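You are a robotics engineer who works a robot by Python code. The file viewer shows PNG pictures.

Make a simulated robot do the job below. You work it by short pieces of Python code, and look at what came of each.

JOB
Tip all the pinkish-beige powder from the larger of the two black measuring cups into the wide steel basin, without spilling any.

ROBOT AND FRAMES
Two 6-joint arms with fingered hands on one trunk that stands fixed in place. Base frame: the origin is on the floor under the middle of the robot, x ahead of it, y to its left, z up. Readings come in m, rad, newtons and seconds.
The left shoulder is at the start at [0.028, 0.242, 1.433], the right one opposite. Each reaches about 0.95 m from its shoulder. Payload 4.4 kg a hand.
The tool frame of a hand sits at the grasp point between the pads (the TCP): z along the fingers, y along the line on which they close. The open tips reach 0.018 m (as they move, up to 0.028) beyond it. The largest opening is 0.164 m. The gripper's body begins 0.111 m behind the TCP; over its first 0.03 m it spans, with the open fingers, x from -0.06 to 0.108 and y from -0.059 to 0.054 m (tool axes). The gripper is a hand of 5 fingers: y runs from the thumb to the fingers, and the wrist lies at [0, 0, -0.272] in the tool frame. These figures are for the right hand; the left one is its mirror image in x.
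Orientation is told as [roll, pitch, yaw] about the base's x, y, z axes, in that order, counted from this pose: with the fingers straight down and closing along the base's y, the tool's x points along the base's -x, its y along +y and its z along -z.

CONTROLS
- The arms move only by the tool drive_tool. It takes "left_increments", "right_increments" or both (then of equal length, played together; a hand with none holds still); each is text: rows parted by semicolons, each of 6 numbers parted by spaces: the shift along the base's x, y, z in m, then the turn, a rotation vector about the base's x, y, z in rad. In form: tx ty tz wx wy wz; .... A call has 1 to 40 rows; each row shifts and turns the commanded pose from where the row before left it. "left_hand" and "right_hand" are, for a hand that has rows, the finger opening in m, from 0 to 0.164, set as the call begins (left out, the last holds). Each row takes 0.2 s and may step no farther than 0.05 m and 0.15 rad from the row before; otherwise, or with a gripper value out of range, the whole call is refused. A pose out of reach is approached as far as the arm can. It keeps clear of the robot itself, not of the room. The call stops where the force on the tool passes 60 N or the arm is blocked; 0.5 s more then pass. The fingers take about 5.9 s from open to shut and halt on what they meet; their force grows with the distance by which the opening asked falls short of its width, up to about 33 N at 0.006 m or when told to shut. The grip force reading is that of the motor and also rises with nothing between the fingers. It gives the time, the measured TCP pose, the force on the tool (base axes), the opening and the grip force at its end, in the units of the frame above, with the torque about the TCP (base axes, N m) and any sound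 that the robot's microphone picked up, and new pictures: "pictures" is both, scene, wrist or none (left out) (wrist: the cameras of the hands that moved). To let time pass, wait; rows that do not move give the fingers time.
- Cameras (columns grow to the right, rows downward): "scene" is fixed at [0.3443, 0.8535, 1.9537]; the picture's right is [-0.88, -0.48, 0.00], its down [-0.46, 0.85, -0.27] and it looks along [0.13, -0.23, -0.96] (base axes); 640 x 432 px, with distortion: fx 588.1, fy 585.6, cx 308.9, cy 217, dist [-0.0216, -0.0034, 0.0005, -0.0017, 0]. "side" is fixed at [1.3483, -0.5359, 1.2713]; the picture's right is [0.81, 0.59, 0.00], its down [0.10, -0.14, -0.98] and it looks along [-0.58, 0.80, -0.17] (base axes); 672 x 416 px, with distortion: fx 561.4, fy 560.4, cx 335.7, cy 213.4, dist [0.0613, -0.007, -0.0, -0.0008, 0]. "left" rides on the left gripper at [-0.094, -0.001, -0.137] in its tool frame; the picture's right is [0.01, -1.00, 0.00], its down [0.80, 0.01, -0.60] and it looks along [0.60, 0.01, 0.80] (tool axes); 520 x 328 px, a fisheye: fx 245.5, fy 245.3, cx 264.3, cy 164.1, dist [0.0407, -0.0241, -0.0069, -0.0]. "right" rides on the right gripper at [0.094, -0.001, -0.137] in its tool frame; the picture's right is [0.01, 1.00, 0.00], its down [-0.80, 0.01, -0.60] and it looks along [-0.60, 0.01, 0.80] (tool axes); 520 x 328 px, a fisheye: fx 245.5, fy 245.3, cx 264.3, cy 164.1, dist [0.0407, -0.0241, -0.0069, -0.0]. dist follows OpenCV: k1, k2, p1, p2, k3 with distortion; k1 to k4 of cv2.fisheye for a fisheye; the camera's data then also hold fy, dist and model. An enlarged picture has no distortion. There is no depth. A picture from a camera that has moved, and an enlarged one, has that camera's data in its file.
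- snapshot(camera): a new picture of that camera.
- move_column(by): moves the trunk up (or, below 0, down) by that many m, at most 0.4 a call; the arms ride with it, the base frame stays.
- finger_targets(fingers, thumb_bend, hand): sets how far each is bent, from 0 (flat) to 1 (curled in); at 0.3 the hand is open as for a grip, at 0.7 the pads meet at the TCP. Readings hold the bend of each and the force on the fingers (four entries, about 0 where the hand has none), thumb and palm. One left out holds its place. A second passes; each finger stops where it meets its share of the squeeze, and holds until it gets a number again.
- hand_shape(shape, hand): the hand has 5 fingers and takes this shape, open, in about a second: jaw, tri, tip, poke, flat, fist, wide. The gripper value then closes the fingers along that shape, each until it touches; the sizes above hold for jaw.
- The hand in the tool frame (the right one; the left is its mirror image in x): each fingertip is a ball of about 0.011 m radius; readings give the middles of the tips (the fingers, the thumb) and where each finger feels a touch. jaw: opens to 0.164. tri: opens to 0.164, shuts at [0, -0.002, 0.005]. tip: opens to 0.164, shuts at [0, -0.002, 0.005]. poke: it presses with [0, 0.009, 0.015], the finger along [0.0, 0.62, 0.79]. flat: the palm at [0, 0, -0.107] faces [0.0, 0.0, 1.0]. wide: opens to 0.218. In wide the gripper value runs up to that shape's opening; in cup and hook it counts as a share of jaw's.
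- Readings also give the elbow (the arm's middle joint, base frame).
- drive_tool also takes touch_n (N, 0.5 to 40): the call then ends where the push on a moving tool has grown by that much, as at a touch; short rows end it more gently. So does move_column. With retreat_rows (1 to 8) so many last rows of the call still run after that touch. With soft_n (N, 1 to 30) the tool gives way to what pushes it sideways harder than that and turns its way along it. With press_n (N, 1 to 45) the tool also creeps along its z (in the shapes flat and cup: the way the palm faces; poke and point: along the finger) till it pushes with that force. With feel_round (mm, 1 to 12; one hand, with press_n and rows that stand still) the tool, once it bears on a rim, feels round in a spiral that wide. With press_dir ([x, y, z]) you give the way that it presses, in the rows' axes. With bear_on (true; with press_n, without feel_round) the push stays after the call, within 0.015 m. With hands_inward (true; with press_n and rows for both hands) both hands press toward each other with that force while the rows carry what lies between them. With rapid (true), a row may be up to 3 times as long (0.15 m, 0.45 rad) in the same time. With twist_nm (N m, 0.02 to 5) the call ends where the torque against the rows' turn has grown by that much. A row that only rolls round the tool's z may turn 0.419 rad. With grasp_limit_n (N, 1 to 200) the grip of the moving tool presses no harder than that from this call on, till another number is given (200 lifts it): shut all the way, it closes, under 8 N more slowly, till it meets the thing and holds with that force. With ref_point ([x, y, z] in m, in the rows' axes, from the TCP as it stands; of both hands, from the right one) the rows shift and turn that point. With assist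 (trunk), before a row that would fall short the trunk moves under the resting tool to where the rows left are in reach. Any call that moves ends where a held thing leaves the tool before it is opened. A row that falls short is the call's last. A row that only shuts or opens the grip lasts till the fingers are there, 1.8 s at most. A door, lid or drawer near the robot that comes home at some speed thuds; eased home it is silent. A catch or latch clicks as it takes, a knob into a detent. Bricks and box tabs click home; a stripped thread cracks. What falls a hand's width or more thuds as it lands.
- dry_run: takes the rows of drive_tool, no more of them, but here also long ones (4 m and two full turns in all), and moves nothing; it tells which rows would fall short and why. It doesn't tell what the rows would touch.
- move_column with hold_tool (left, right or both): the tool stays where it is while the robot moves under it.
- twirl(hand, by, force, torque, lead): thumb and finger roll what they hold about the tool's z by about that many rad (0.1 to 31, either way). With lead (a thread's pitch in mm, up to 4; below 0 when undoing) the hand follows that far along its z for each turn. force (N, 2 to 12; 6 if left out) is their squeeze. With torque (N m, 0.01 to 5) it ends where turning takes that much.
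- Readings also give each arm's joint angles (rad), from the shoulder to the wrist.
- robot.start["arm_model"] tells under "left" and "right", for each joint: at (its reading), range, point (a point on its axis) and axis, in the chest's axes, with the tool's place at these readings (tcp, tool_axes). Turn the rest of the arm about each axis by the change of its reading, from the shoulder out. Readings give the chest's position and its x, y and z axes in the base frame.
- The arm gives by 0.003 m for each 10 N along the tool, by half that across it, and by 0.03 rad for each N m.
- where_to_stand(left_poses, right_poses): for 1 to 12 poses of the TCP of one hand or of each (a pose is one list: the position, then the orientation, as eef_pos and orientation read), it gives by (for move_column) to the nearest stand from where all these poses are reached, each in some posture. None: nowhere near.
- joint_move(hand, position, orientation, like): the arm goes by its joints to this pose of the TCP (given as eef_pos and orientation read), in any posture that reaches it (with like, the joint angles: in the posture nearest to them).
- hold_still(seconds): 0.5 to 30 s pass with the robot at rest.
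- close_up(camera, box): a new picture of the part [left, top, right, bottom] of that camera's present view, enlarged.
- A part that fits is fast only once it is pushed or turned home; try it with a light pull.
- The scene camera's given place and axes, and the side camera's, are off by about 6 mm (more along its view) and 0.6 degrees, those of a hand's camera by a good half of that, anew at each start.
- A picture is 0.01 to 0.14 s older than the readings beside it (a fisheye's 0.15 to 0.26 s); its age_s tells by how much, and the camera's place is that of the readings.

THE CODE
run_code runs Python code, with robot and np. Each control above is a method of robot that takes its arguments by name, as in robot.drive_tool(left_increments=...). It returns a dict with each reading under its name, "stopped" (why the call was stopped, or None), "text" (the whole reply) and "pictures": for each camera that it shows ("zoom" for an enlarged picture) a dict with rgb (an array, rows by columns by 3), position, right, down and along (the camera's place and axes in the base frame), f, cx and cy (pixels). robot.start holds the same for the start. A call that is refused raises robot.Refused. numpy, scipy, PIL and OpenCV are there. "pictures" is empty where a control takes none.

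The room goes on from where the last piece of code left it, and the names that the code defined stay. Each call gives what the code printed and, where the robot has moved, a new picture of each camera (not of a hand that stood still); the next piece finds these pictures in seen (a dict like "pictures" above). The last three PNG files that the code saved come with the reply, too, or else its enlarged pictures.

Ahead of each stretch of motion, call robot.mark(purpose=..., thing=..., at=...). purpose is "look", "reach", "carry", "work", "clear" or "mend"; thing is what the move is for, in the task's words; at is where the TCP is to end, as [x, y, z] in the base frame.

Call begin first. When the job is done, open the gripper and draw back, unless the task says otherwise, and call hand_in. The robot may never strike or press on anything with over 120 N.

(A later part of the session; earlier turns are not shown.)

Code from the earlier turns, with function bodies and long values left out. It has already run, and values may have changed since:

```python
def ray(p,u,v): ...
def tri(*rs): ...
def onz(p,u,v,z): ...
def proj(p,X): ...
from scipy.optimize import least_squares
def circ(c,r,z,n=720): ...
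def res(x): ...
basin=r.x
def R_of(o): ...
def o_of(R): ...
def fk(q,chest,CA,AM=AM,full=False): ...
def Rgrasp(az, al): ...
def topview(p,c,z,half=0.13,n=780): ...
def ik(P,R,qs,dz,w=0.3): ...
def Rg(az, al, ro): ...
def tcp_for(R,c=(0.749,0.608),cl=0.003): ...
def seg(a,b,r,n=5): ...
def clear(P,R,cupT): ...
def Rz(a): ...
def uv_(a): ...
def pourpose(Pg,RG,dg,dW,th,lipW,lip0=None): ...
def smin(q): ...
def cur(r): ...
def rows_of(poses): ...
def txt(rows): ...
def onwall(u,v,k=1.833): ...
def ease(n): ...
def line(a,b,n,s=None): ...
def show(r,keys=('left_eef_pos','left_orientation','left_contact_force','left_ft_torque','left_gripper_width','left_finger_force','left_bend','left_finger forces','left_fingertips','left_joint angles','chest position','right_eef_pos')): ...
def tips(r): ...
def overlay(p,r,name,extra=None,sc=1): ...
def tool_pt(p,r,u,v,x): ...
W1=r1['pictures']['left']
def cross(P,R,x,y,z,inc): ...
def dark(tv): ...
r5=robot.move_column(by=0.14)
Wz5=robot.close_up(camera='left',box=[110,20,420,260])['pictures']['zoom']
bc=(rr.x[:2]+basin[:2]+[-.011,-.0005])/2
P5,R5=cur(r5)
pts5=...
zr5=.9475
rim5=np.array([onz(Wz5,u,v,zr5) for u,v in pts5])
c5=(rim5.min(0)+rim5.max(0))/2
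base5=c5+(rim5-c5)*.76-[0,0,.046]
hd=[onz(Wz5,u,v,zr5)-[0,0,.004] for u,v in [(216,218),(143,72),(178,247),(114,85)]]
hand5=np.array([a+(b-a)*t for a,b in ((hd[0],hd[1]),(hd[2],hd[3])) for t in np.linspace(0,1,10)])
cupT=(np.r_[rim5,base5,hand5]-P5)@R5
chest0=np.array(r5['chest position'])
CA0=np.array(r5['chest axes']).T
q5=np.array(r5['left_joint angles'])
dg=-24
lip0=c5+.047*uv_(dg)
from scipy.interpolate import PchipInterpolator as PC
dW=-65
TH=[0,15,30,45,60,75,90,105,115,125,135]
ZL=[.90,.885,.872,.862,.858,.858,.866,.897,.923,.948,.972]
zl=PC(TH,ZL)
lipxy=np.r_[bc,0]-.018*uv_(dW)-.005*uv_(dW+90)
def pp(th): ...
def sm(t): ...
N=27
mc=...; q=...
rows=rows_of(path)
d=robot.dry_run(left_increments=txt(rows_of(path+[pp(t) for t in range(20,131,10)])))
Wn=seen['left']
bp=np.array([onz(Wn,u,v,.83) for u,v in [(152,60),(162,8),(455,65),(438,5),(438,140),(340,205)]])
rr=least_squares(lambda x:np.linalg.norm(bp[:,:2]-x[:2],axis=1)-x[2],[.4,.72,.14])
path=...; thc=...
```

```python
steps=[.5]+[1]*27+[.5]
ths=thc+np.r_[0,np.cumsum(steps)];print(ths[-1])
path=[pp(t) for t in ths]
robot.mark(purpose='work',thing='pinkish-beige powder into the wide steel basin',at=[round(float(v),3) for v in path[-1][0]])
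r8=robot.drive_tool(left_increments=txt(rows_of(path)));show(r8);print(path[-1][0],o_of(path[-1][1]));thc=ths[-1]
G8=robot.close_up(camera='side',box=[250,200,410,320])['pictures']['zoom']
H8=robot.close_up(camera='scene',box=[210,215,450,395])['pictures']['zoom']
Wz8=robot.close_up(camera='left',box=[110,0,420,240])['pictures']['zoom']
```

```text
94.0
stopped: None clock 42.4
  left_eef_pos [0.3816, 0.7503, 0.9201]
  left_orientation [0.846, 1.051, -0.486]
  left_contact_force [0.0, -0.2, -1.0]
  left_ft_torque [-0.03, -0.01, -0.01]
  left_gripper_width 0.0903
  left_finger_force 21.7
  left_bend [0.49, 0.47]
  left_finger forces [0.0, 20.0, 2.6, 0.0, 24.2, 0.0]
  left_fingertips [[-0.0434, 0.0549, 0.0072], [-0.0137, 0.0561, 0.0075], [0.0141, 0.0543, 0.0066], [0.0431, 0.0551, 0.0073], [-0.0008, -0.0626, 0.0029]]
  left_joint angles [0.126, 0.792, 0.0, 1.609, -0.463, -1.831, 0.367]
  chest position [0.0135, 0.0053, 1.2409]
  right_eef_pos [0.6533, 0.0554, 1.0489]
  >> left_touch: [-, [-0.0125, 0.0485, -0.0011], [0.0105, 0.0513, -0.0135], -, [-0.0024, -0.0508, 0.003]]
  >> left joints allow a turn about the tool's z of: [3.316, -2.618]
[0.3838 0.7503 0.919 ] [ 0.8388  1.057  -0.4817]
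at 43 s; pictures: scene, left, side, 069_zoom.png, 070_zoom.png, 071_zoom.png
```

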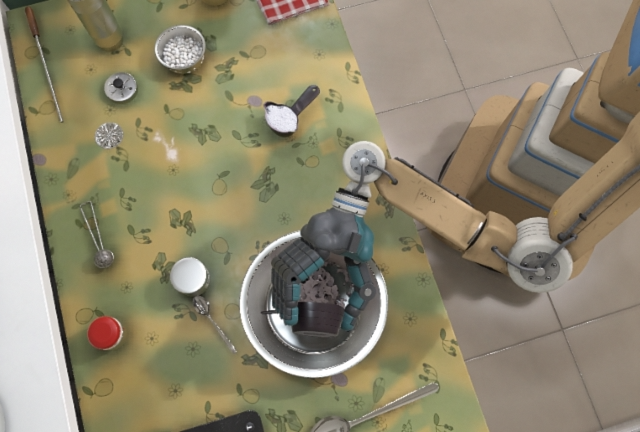

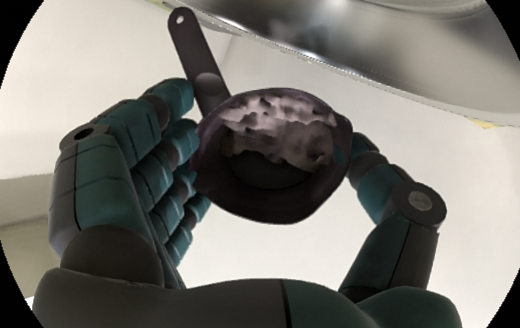

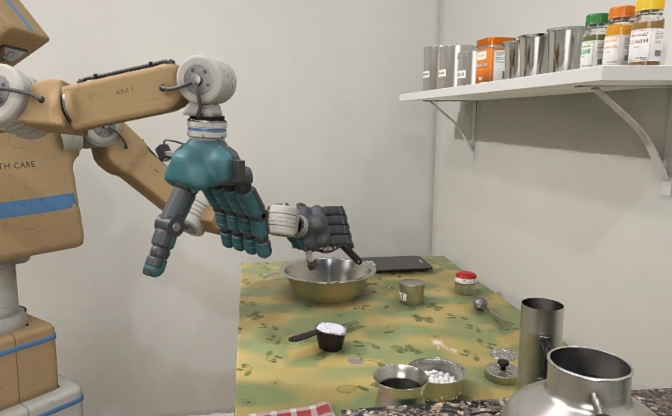

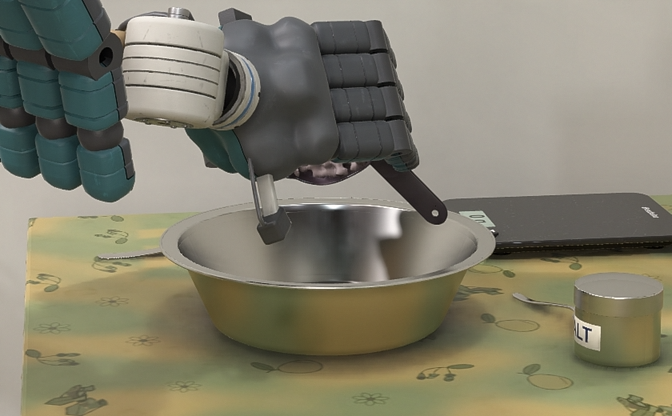

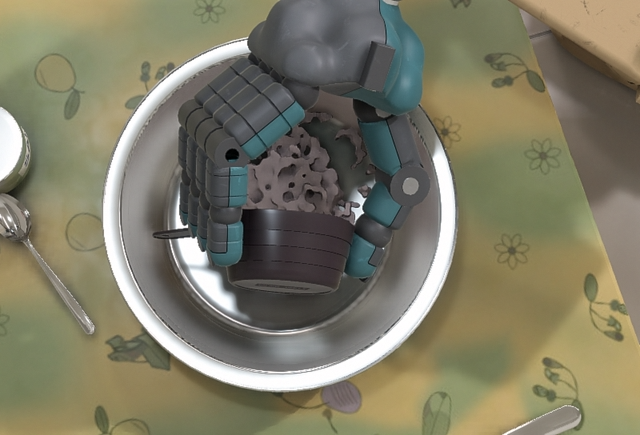

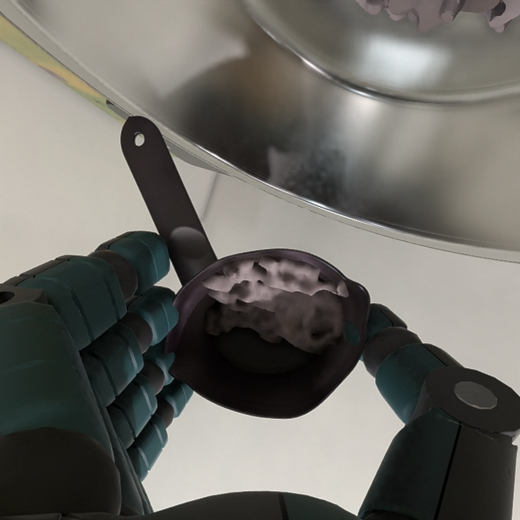

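```python
def pp(th): return pourpose(P5,R5,dg,dW,th,lipxy+[0,0,float(zl(th))]-.012*sm((th-94)/24)*uv_(dW),lip0)
steps=[.5]+[1]*25+[.5]
ths=thc+np.r_[0,np.cumsum(steps)];print(ths[-1])
path=[pp(t) for t in ths]
cl=np.array([clear(*p,cupT) for p in path]).min(0);print(cl)
if cl.min()>.015:
    robot.mark(purpose='work',thing='pinkish-beige powder into the wide steel basin',at=[round(float(v),3) for v in path[-1][0]])
    r9=robot.drive_tool(left_increments=txt(rows_of(path)));show(r9);print(path[-1][0],o_of(path[-1][1]));thc=ths[-1]
    G9=robot.close_up(camera='side',box=[250,190,410,310])['pictures']['zoom']
    H9=robot.close_up(camera='scene',box=[210,215,450,395])['pictures']['zoom']
    Wz9=robot.close_up(camera='left',box=[160,60,380,240])['pictures']['zoom']
```

```text
120.0
[0.0212 0.0333 0.0919]
stopped: None clock 48.4
  left_eef_pos [0.388, 0.7419, 0.9828]
  left_orientation [1.936, 1.269, 0.535]
  left_contact_force [0.0, 0.2, -0.6]
  left_ft_torque [-0.02, 0.0, -0.01]
  left_gripper_width 0.0903
  left_finger_force 21.7
  left_bend [0.49, 0.47]
  left_finger forces [0.0, 20.0, 2.5, 0.1, 24.2, 0.0]
  left_fingertips [[-0.0434, 0.0549, 0.0072], [-0.0137, 0.0561, 0.0075], [0.0141, 0.0543, 0.0066], [0.0431, 0.0551, 0.0073], [-0.0008, -0.0626, 0.0029]]
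  left_joint angles [0.148, 0.648, 0.0, 1.497, -1.047, -1.747, 0.208]
  chest position [0.0136, 0.0049, 1.2409]
  right_eef_pos [0.6533, 0.0553, 1.0489]
  >> left_touch: [-, [-0.0126, 0.0489, -0.0001], [0.0101, 0.0501, -0.0132], -, [-0.0017, -0.0506, 0.0021]]
  >> left joints allow a turn about the tool's z of: [3.142, -2.793]
[0.3879 0.7415 0.9821] [1.9302 1.266  0.5394]
at 49 s; pictures: scene, left, side, 074_zoom.png, 075_zoom.png, 076_zoom.png
```

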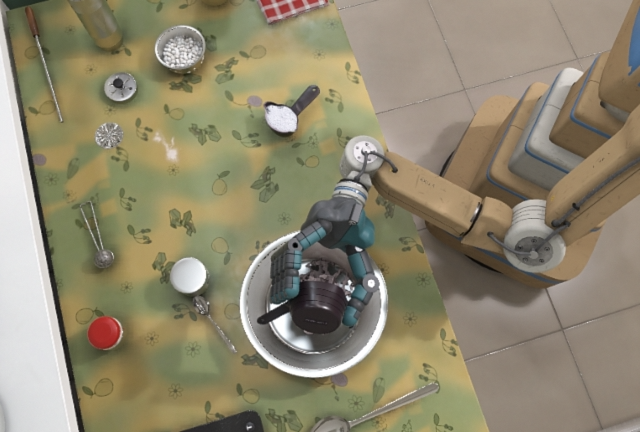

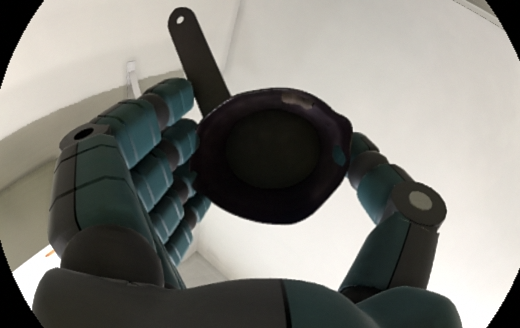

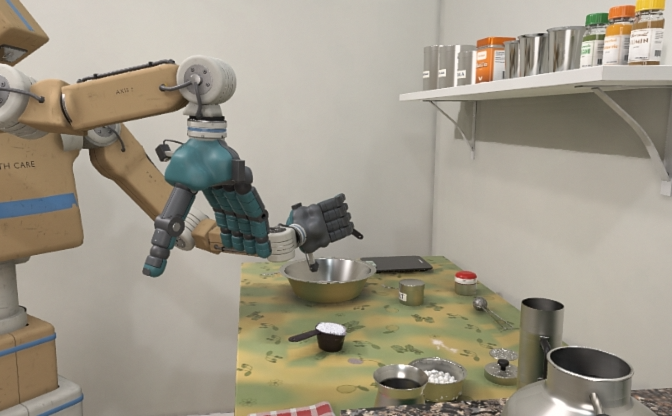

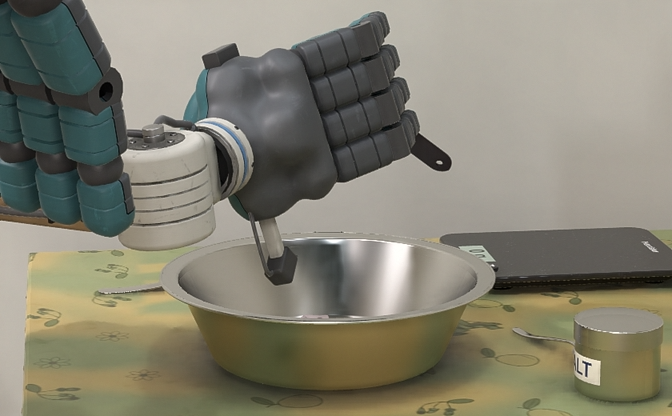

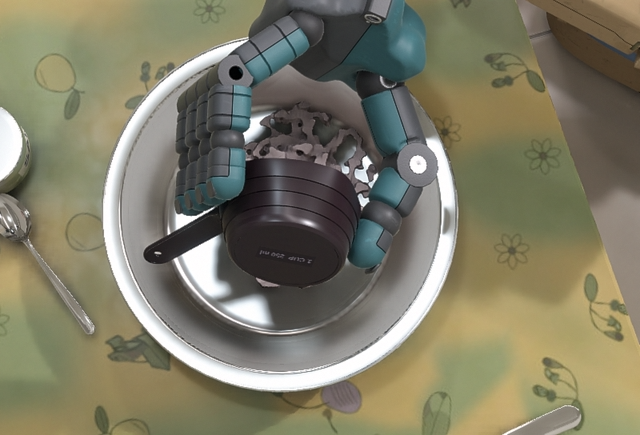

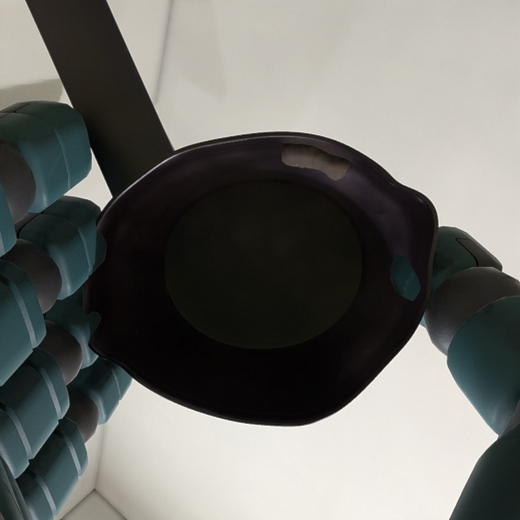

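```python
zl=PC(TH+[145,155],ZL[:-1]+[.968,.986,1.002])
pprev=path[-1]
def pp(th): return pourpose(P5,R5,dg,dW,th,lipxy+[0,0,float(zl(th))]-.012*sm((th-94)/24)*uv_(dW),lip0)
for t in range(120,156,5):print(t,np.round(clear(*pp(t),cupT),3))
steps=[.75]+[1.5]*11+[.75,0,0]
ths=thc+np.cumsum(steps);print(ths[-1])
path=[pprev]+[pp(t) for t in ths]
cl=np.array([clear(*p,cupT) for p in path]).min(0);print(cl)
d=robot.dry_run(left_increments=txt(rows_of(path)));print(d['text'])
if cl.min()>.015 and 'every row is in reach' in d['text']:
    robot.mark(purpose='work',thing='pinkish-beige powder into the wide steel basin',at=[round(float(v),3) for v in path[-1][0]])
    r10=robot.drive_tool(left_increments=txt(rows_of(path)));show(r10);print(path[-1][0],o_of(path[-1][1]));thc=ths[-1];pprev=path[-1]
    G10=robot.close_up(camera='side',box=[250,190,410,310])['pictures']['zoom']
    H10=robot.close_up(camera='scene',box=[210,215,450,395])['pictures']['zoom']
    Wz10=robot.close_up(camera='left',box=[160,60,380,240])['pictures']['zoom']
```

```text
120 [0.023 0.085 0.092]
125 [0.024 0.098 0.092]
130 [0.026 0.11  0.09 ]
135 [0.03  0.121 0.089]
140 [0.035 0.132 0.088]
145 [0.042 0.143 0.076]
150 [0.034 0.153 0.062]
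155 [0.022 0.163 0.048]
138.0
[0.0223 0.0849 0.0882]
every row is in reach
left fingertips at the last pose, as now bent (base frame): [[0.451, 0.758, 0.99], [0.447, 0.746, 1.016], [0.444, 0.734, 1.041], [0.44, 0.722, 1.067], [0.331, 0.727, 1.005]]
stopped: None clock 52.4
  left_eef_pos [0.3931, 0.7306, 1.0147]
  left_orientation [2.709, 1.118, 1.262]
  left_contact_force [-0.4, 0.6, 0.6]
  left_ft_torque [0.03, 0.0, 0.01]
  left_gripper_width 0.0903
  left_finger_force 22.0
  left_bend [0.49, 0.47]
  left_finger forces [0.0, 20.1, 2.5, 0.0, 24.1, 0.0]
  left_fingertips [[-0.0434, 0.0549, 0.0072], [-0.0137, 0.0561, 0.0075], [0.0141, 0.0543, 0.0066], [0.0431, 0.0551, 0.0073], [-0.0008, -0.0626, 0.0029]]
  left_joint angles [0.152, 0.599, 0.0, 1.365, -1.382, -1.677, 0.215]
  chest position [0.0136, 0.0049, 1.2409]
  right_eef_pos [0.6533, 0.0553, 1.0489]
  >> left_touch: [-, [-0.0128, 0.0497, -0.0016], [0.0105, 0.0512, -0.0128], -, [-0.0026, -0.0508, 0.0018]]
  >> left joints allow a turn about the tool's z of: [3.142, -2.618]
[0.3937 0.7291 1.0138] [2.7021 1.1145 1.2629]
at 52 s; pictures: scene, left, side, 080_zoom.png, 081_zoom.png, 082_zoom.png
```

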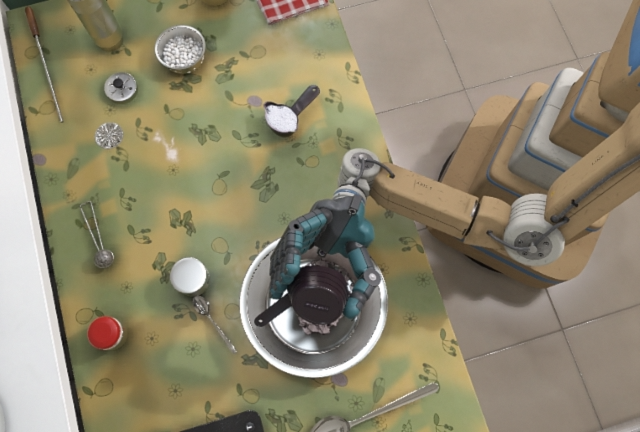

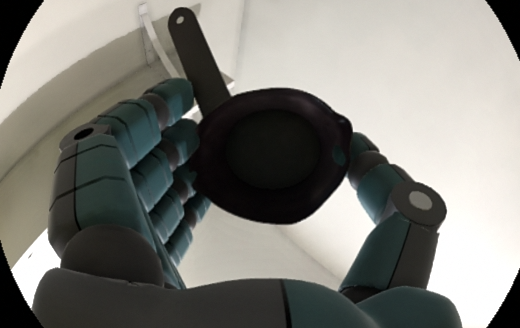

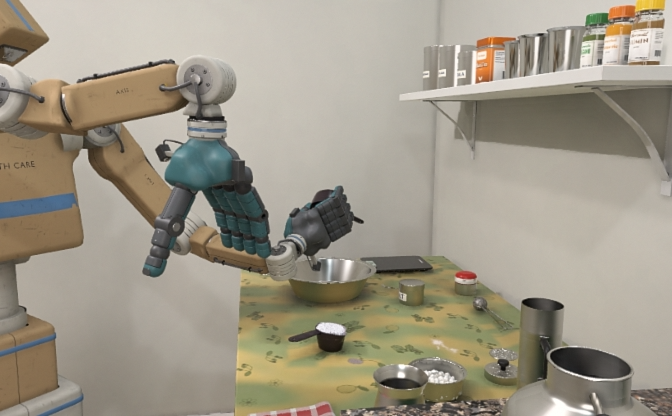

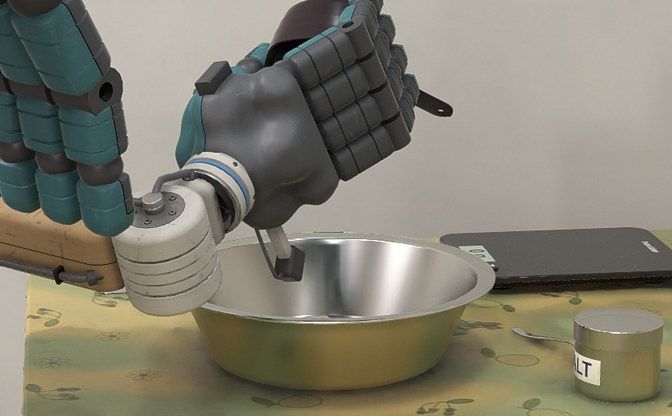

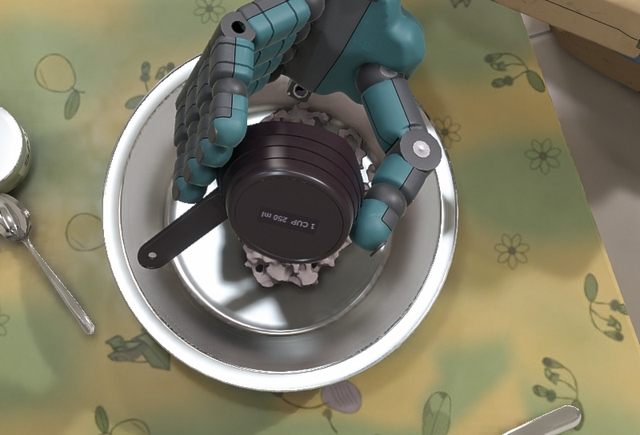

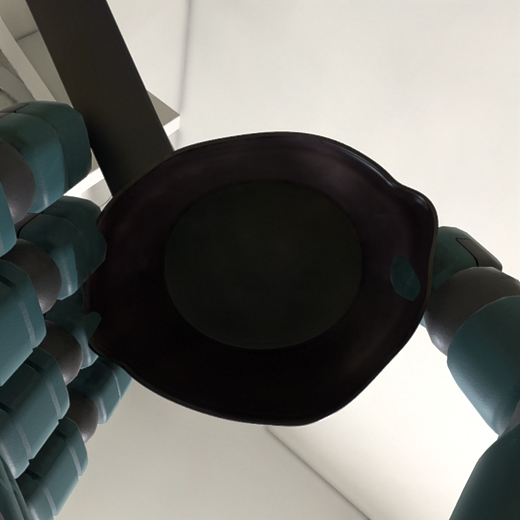

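```python
Lend=lipxy+[0,0,float(zl(thc))]-.012*uv_(dW)
N=38;path=[]
for i in range(N+1):
    th=thc*(1-sm(i/30));s=sm((i-14)/24)
    L=Lend+(lip0-Lend)*s;L[2]=Lend[2]+(.93-Lend[2])*sm(i/14)+(lip0[2]-.93)*s
    path.append(pourpose(P5,R5,dg,dW+(dg-dW)*s,th,L,lip0))
q=np.array(r10['left_joint angles']);mc=1;me=0
for k,(P,R) in enumerate(path):
    q,e=ik(P,R,q,0);c_=clear(P,R,cupT);mc=min(mc,*c_);me=max(me,e)
    if k%2==0:print(P.round(3),q.round(2),round(e,3),round(smin(q),3),np.round(c_,3))
rows=rows_of(path);print(np.linalg.norm(rows[:,:3],axis=1).max(),np.linalg.norm(rows[:,3:],axis=1).max())
d=robot.dry_run(left_increments=txt(rows));print(d['text'],mc)
if mc>.02 and me<.002 and 'every row is in reach' in d['text']:
    robot.mark(purpose='carry',thing='larger black measuring cup',at=[0.738,0.607,0.796])
    r11=robot.drive_tool(left_increments=txt(rows));show(r11)
    H11=robot.close_up(camera='scene',box=[170,180,490,420])['pictures']['zoom']
    G11=robot.close_up(camera='side',box=[230,220,490,380])['pictures']['zoom']
    Wz11=robot.close_up(camera='left',box=[110,20,420,260])['pictures']['zoom']
```

```text
[0.394 0.729 1.014] [ 0.18  0.59  0.    1.3  -1.39 -1.67  0.24] 0.0 0.109 [0.033 0.127 0.088]
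[0.393 0.73  1.012] [ 0.18  0.59  0.    1.32 -1.36 -1.68  0.23] 0.0 0.11 [0.031 0.124 0.089]
[0.392 0.733 1.008] [ 0.18  0.61  0.    1.37 -1.26 -1.7   0.21] 0.0 0.115 [0.03  0.116 0.094]
[0.389 0.739 1.002] [ 0.18  0.64  0.    1.45 -1.11 -1.73  0.19] 0.0 0.121 [0.035 0.106 0.104]
[0.386 0.746 0.995] [ 0.17  0.71  0.    1.54 -0.89 -1.8   0.19] 0.0 0.125 [0.049 0.094 0.12 ]
[0.382 0.755 0.987] [ 0.17  0.82  0.    1.62 -0.59 -1.87  0.24] 0.0 0.116 [0.071 0.085 0.142]
[0.377 0.765 0.979] [ 0.14  0.99  0.    1.67 -0.19 -1.91  0.38] 0.0 0.096 [0.1   0.079 0.171]
[0.373 0.774 0.972] [ 0.08  1.2   0.    1.68  0.27 -1.84  0.58] 0.0 0.078 [0.104 0.078 0.168]
[0.376 0.779 0.966] [ 0.03  1.39  0.    1.61  0.68 -1.66  0.69] 0.0 0.065 [0.1   0.078 0.16 ]
[0.393 0.776 0.959] [ 0.05  1.45  0.    1.48  0.96 -1.53  0.68] 0.0 0.061 [0.107 0.077 0.153]
[0.421 0.766 0.95 ] [ 0.14  1.42  0.    1.32  1.12 -1.49  0.63] 0.0 0.065 [0.103 0.081 0.147]
[0.458 0.749 0.943] [ 0.26  1.35  0.    1.18  1.21 -1.47  0.62] 0.0 0.068 [0.094 0.08  0.142]
[0.502 0.728 0.937] [ 0.37  1.27  0.    1.07  1.25 -1.45  0.66] 0.0 0.069 [0.075 0.064 0.139]
[0.548 0.704 0.932] [ 0.46  1.2   0.    0.99  1.24 -1.4   0.74] 0.0 0.07 [0.066 0.066 0.136]
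[0.595 0.68  0.93 ] [ 0.55  1.11  0.    0.95  1.18 -1.36  0.84] 0.0 0.071 [0.072 0.071 0.13 ]
[0.64  0.657 0.931] [ 0.66  1.03  0.    0.89  1.05 -1.34  0.94] 0.0 0.07 [0.079 0.1   0.129]
[0.679 0.637 0.933] [ 0.78  0.94  0.    0.8   0.9  -1.33  1.02] 0.0 0.065 [0.093 0.119 0.131]
[0.711 0.621 0.934] [ 0.89  0.87  0.    0.68  0.78 -1.3   1.06] 0.0 0.055 [0.111 0.141 0.132]
[0.732 0.61  0.935] [ 0.98  0.82  0.    0.57  0.71 -1.26  1.08] 0.0 0.043 [0.125 0.157 0.133]
[0.739 0.606 0.936] [ 1.02  0.81  0.    0.51  0.68 -1.24  1.08] 0.0 0.037 [0.131 0.163 0.133]
0.026712581182282605 0.12070252140198393
every row is in reach
left fingertips at the last pose, as now bent (base frame): [[0.781, 0.659, 0.955], [0.756, 0.661, 0.942], [0.731, 0.662, 0.929], [0.705, 0.664, 0.916], [0.738, 0.545, 0.929]] 0.030272297014983986
stopped: None clock 60.7
  left_eef_pos [0.7371, 0.6068, 0.9375]
  left_orientation [0.098, -0.467, -0.08]
  left_contact_force [-0.2, 0.6, -1.0]
  left_ft_torque [-0.03, -0.04, -0.03]
  left_gripper_width 0.0903
  left_finger_force 21.9
  left_bend [0.49, 0.47]
  left_finger forces [0.1, 20.3, 2.3, 0.0, 24.3, 0.0]
  left_fingertips [[-0.0434, 0.0549, 0.0072], [-0.0137, 0.0561, 0.0075], [0.0141, 0.0543, 0.0066], [0.0431, 0.0551, 0.0073], [-0.0008, -0.0626, 0.0029]]
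  left_joint angles [0.946, 0.826, 0.0, 0.668, 0.695, -1.295, 1.148]
  chest position [0.0152, 0.0047, 1.2404]
  right_eef_pos [0.6537, 0.0562, 1.0483]
  >> left_touch: [-, [-0.0133, 0.0485, -0.0006], [0.0097, 0.0515, -0.0128], -, [-0.0023, -0.0509, 0.0025]]
  >> left joints allow a turn about the tool's z of: [4.014, -1.745]
at 61 s; pictures: scene, left, side, 086_zoom.png, 087_zoom.png, 088_zoom.png
```

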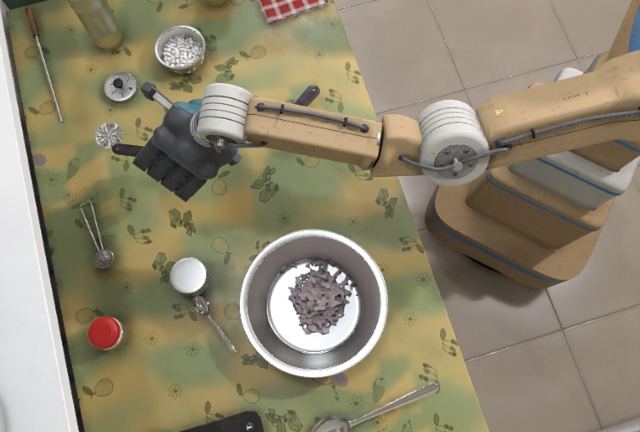

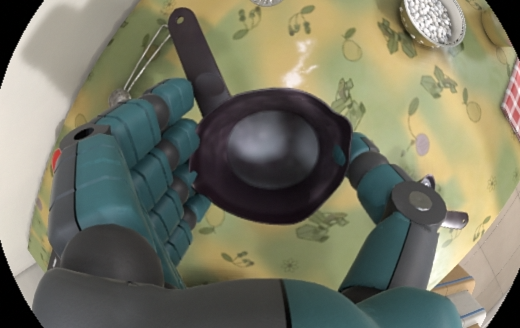

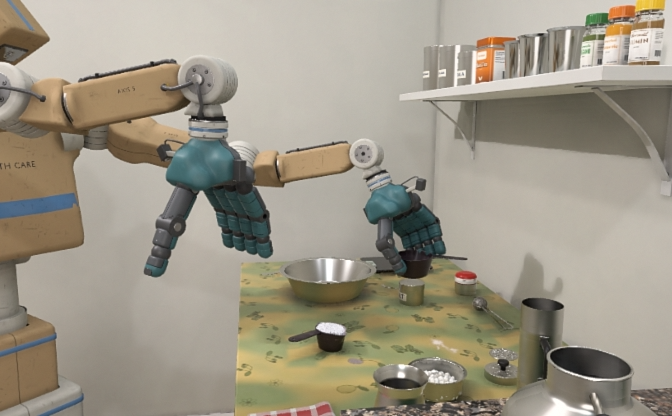

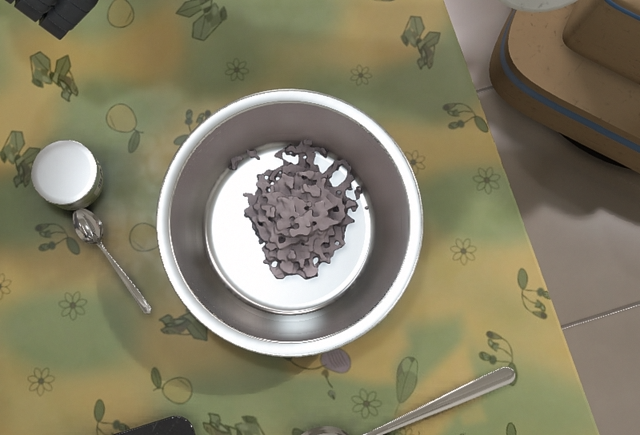

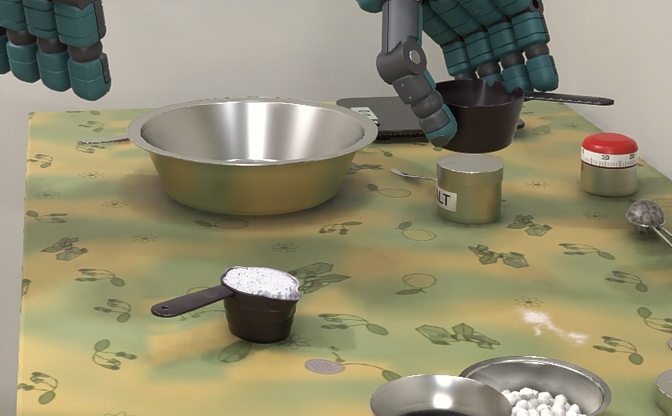

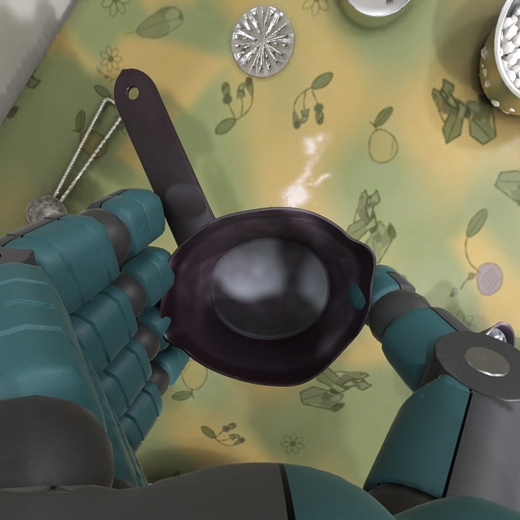

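```python
robot.mark(purpose='carry',thing='larger black measuring cup',at=[0.738,0.607,0.796])
r12=robot.move_column(by=-0.13);show(r12,('left_eef_pos','left_contact_force'))
if not r12['stopped']:
    rows=np.zeros((7,6));rows[:,2]=[-.003,-.003,-.002,-.002,-.0015,-.0015,-.001]
    r13=robot.drive_tool(left_increments=txt(rows),touch_n=3);show(r13)
    G13=robot.close_up(camera='side',box=[360,275,472,350])['pictures']['zoom']
```

```text
stopped: None clock 63.3
  left_eef_pos [0.739, 0.6069, 0.8077]
  left_contact_force [-0.9, -0.2, 0.4]
  >> left_touch: [-, [-0.0117, 0.049, -0.0013], [0.0103, 0.051, -0.0124], -, [-0.0022, -0.0511, 0.0021]]
stopped: stopped in row 7 (left hand): the force on the tool changed by as much as was asked; the commanded pose now lies on the row's line, as far along as the tool got clock 65.7
  left_eef_pos [0.7391, 0.6059, 0.7962]
  left_orientation [0.096, -0.469, -0.074]
  left_contact_force [0.8, -0.7, 0.7]
  left_ft_torque [0.02, -0.05, 0.03]
  left_gripper_width 0.0903
  left_finger_force 21.9
  left_bend [0.49, 0.47]
  left_finger forces [0.0, 20.2, 2.6, 0.1, 24.1, 0.0]
  left_fingertips [[-0.0434, 0.0549, 0.0072], [-0.0137, 0.0561, 0.0075], [0.0141, 0.0543, 0.0066], [0.0431, 0.0551, 0.0073], [-0.0008, -0.0626, 0.0029]]
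  left_joint angles [0.908, 0.857, 0.0, 0.78, 0.733, -1.309, 1.201]
  chest position [0.029, 0.0035, 1.1118]
  right_eef_pos [0.651, 0.054, 0.9179]
  >> left_touch: [-, [-0.0133, 0.0486, -0.0007], [0.0102, 0.0503, -0.0129], -, [-0.002, -0.0511, 0.0018]]
  >> left joints allow a turn about the tool's z of: [4.189, -1.745]
  >> stopped in row 7 (left hand): the force on the tool changed by as much as was asked; the commanded pose now lies on the row's line, as far along as the tool got
at 66 s; pictures: scene, right, left, side, 092_zoom.png
```

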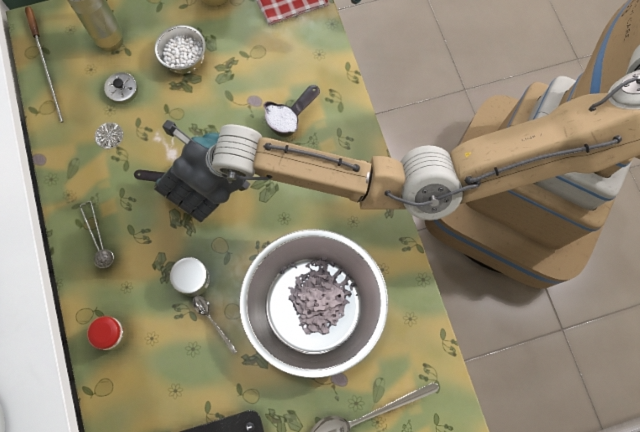

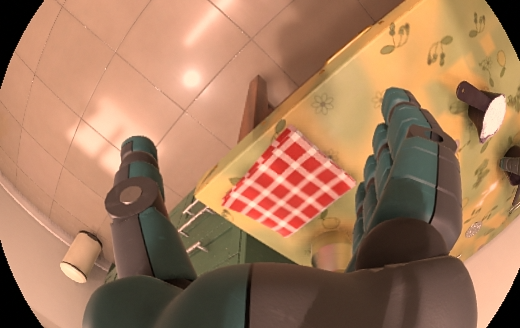

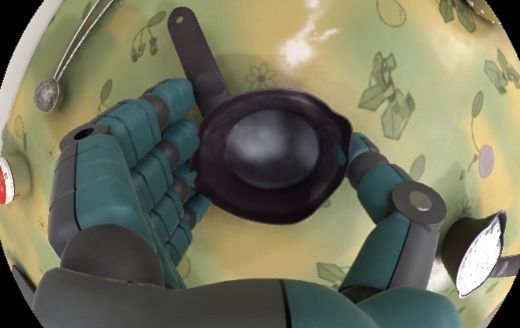

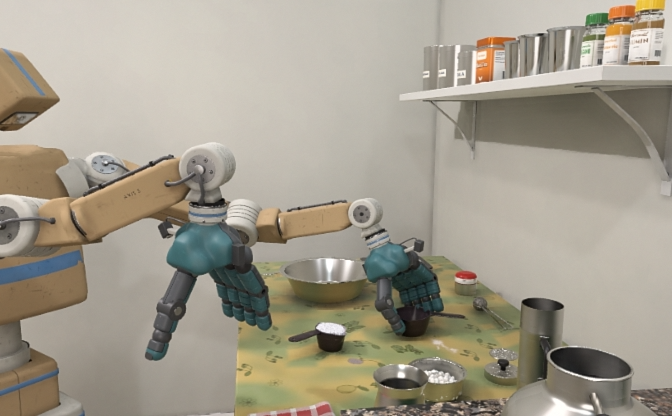

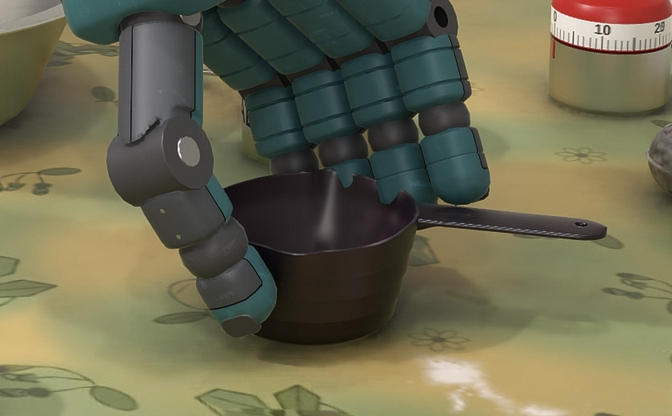

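```python
Pa,Ra=cur(r13)
c1=Pa-0.13*Ra[:,2];Pe=np.array([0.62,0.56,0.95])
path=[(Pa,Ra)]*8+[((1-t)**2*Pa+2*t*(1-t)*c1+t*t*Pe,Ra) for t in ease(12)]
rows=rows_of(path)
d=robot.dry_run(left_increments=txt(rows));print(d['text'])
if 'every row is in reach' in d['text']:
    robot.mark(purpose='clear',thing='larger black measuring cup',at=[float(v) for v in Pe])
    r14=robot.drive_tool(left_increments=txt(rows),left_hand=0.16);show(r14)
    robot.close_up(camera='scene',box=[100,100,280,230])
    robot.close_up(camera='side',box=[230,220,530,410])
    robot.close_up(camera='scene',box=[200,150,560,420])
```

```text
every row is in reach
left fingertips at the last pose, as now bent (base frame): [[0.662, 0.613, 0.967], [0.636, 0.615, 0.954], [0.611, 0.617, 0.941], [0.586, 0.619, 0.928], [0.619, 0.499, 0.941]]
stopped: None clock 71.4
  left_eef_pos [0.6197, 0.5598, 0.9485]
  left_orientation [0.097, -0.467, -0.07]
  left_contact_force [-0.4, -0.5, 0.0]
  left_ft_torque [0.0, 0.0, -0.02]
  left_gripper_width 0.1604
  left_finger_force 0.0
  left_bend [0.31, 0.31]
  left_finger forces [0.1, 0.0, 0.1, 0.0, 0.1, 0.0]
  left_fingertips [[-0.0435, 0.0922, 0.007], [-0.0137, 0.091, 0.007], [0.0136, 0.0923, 0.0066], [0.0429, 0.0924, 0.007], [0.0, -0.0952, 0.0033]]
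  left_joint angles [0.639, 1.23, 0.0, 1.538, 1.114, -1.628, 1.649]
  chest position [0.0273, 0.0047, 1.1109]
  right_eef_pos [0.6508, 0.0537, 0.9178]
  >> left joints allow a turn about the tool's z of: [4.538, -1.396]
at 71 s; pictures: scene, left, side, 096_zoom.png, 097_zoom.png, 098_zoom.png
```

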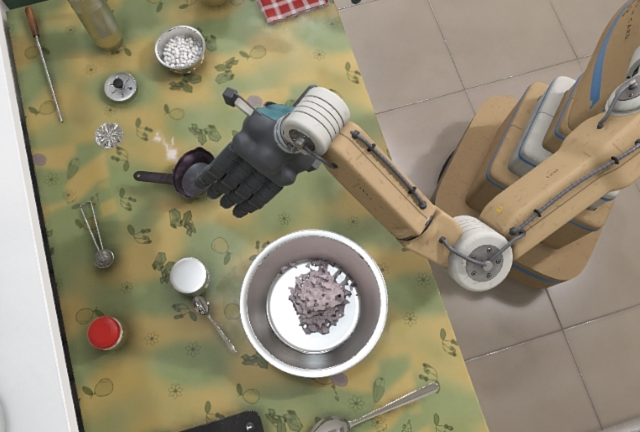

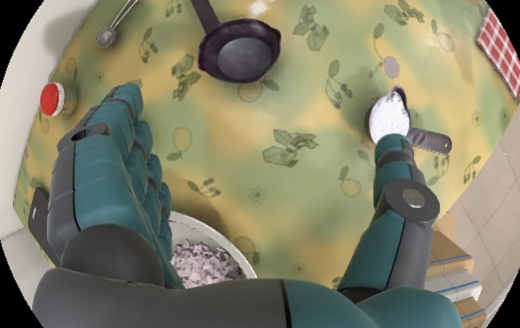

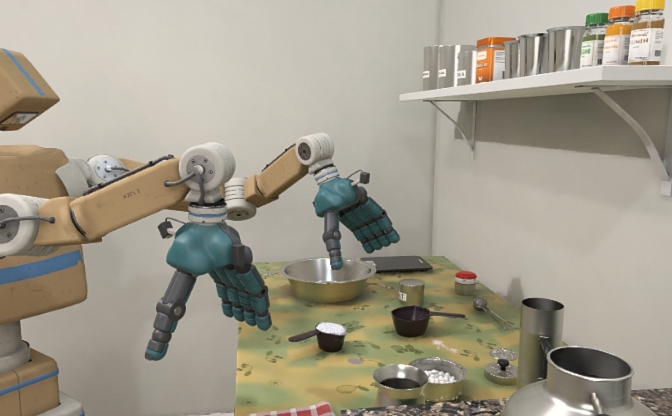

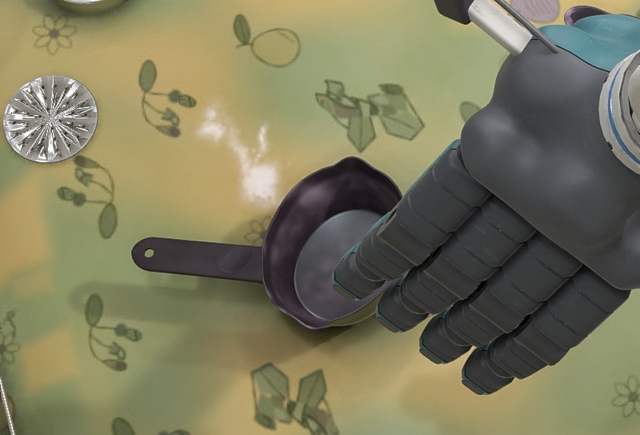

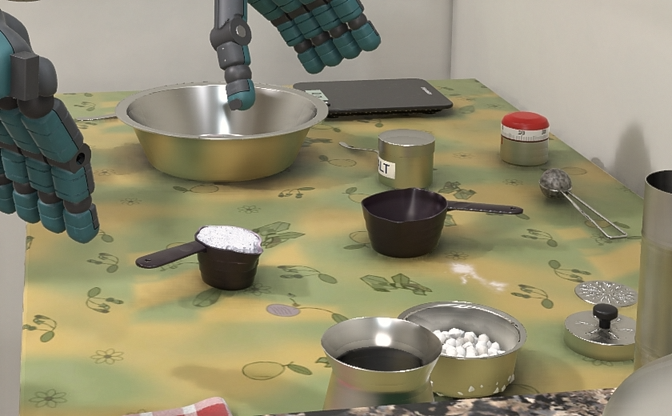

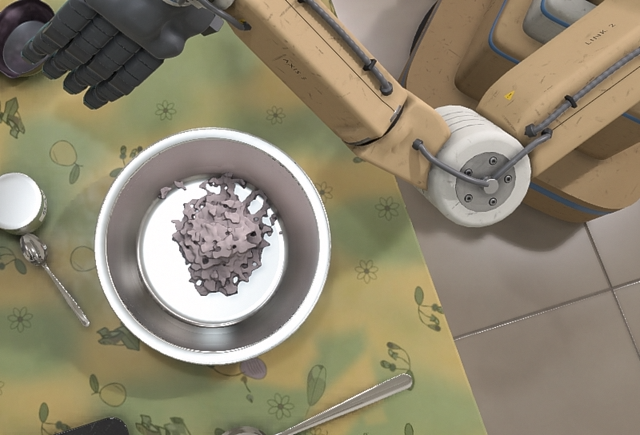

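Request:
hand_in()

```text
Handed in.
```

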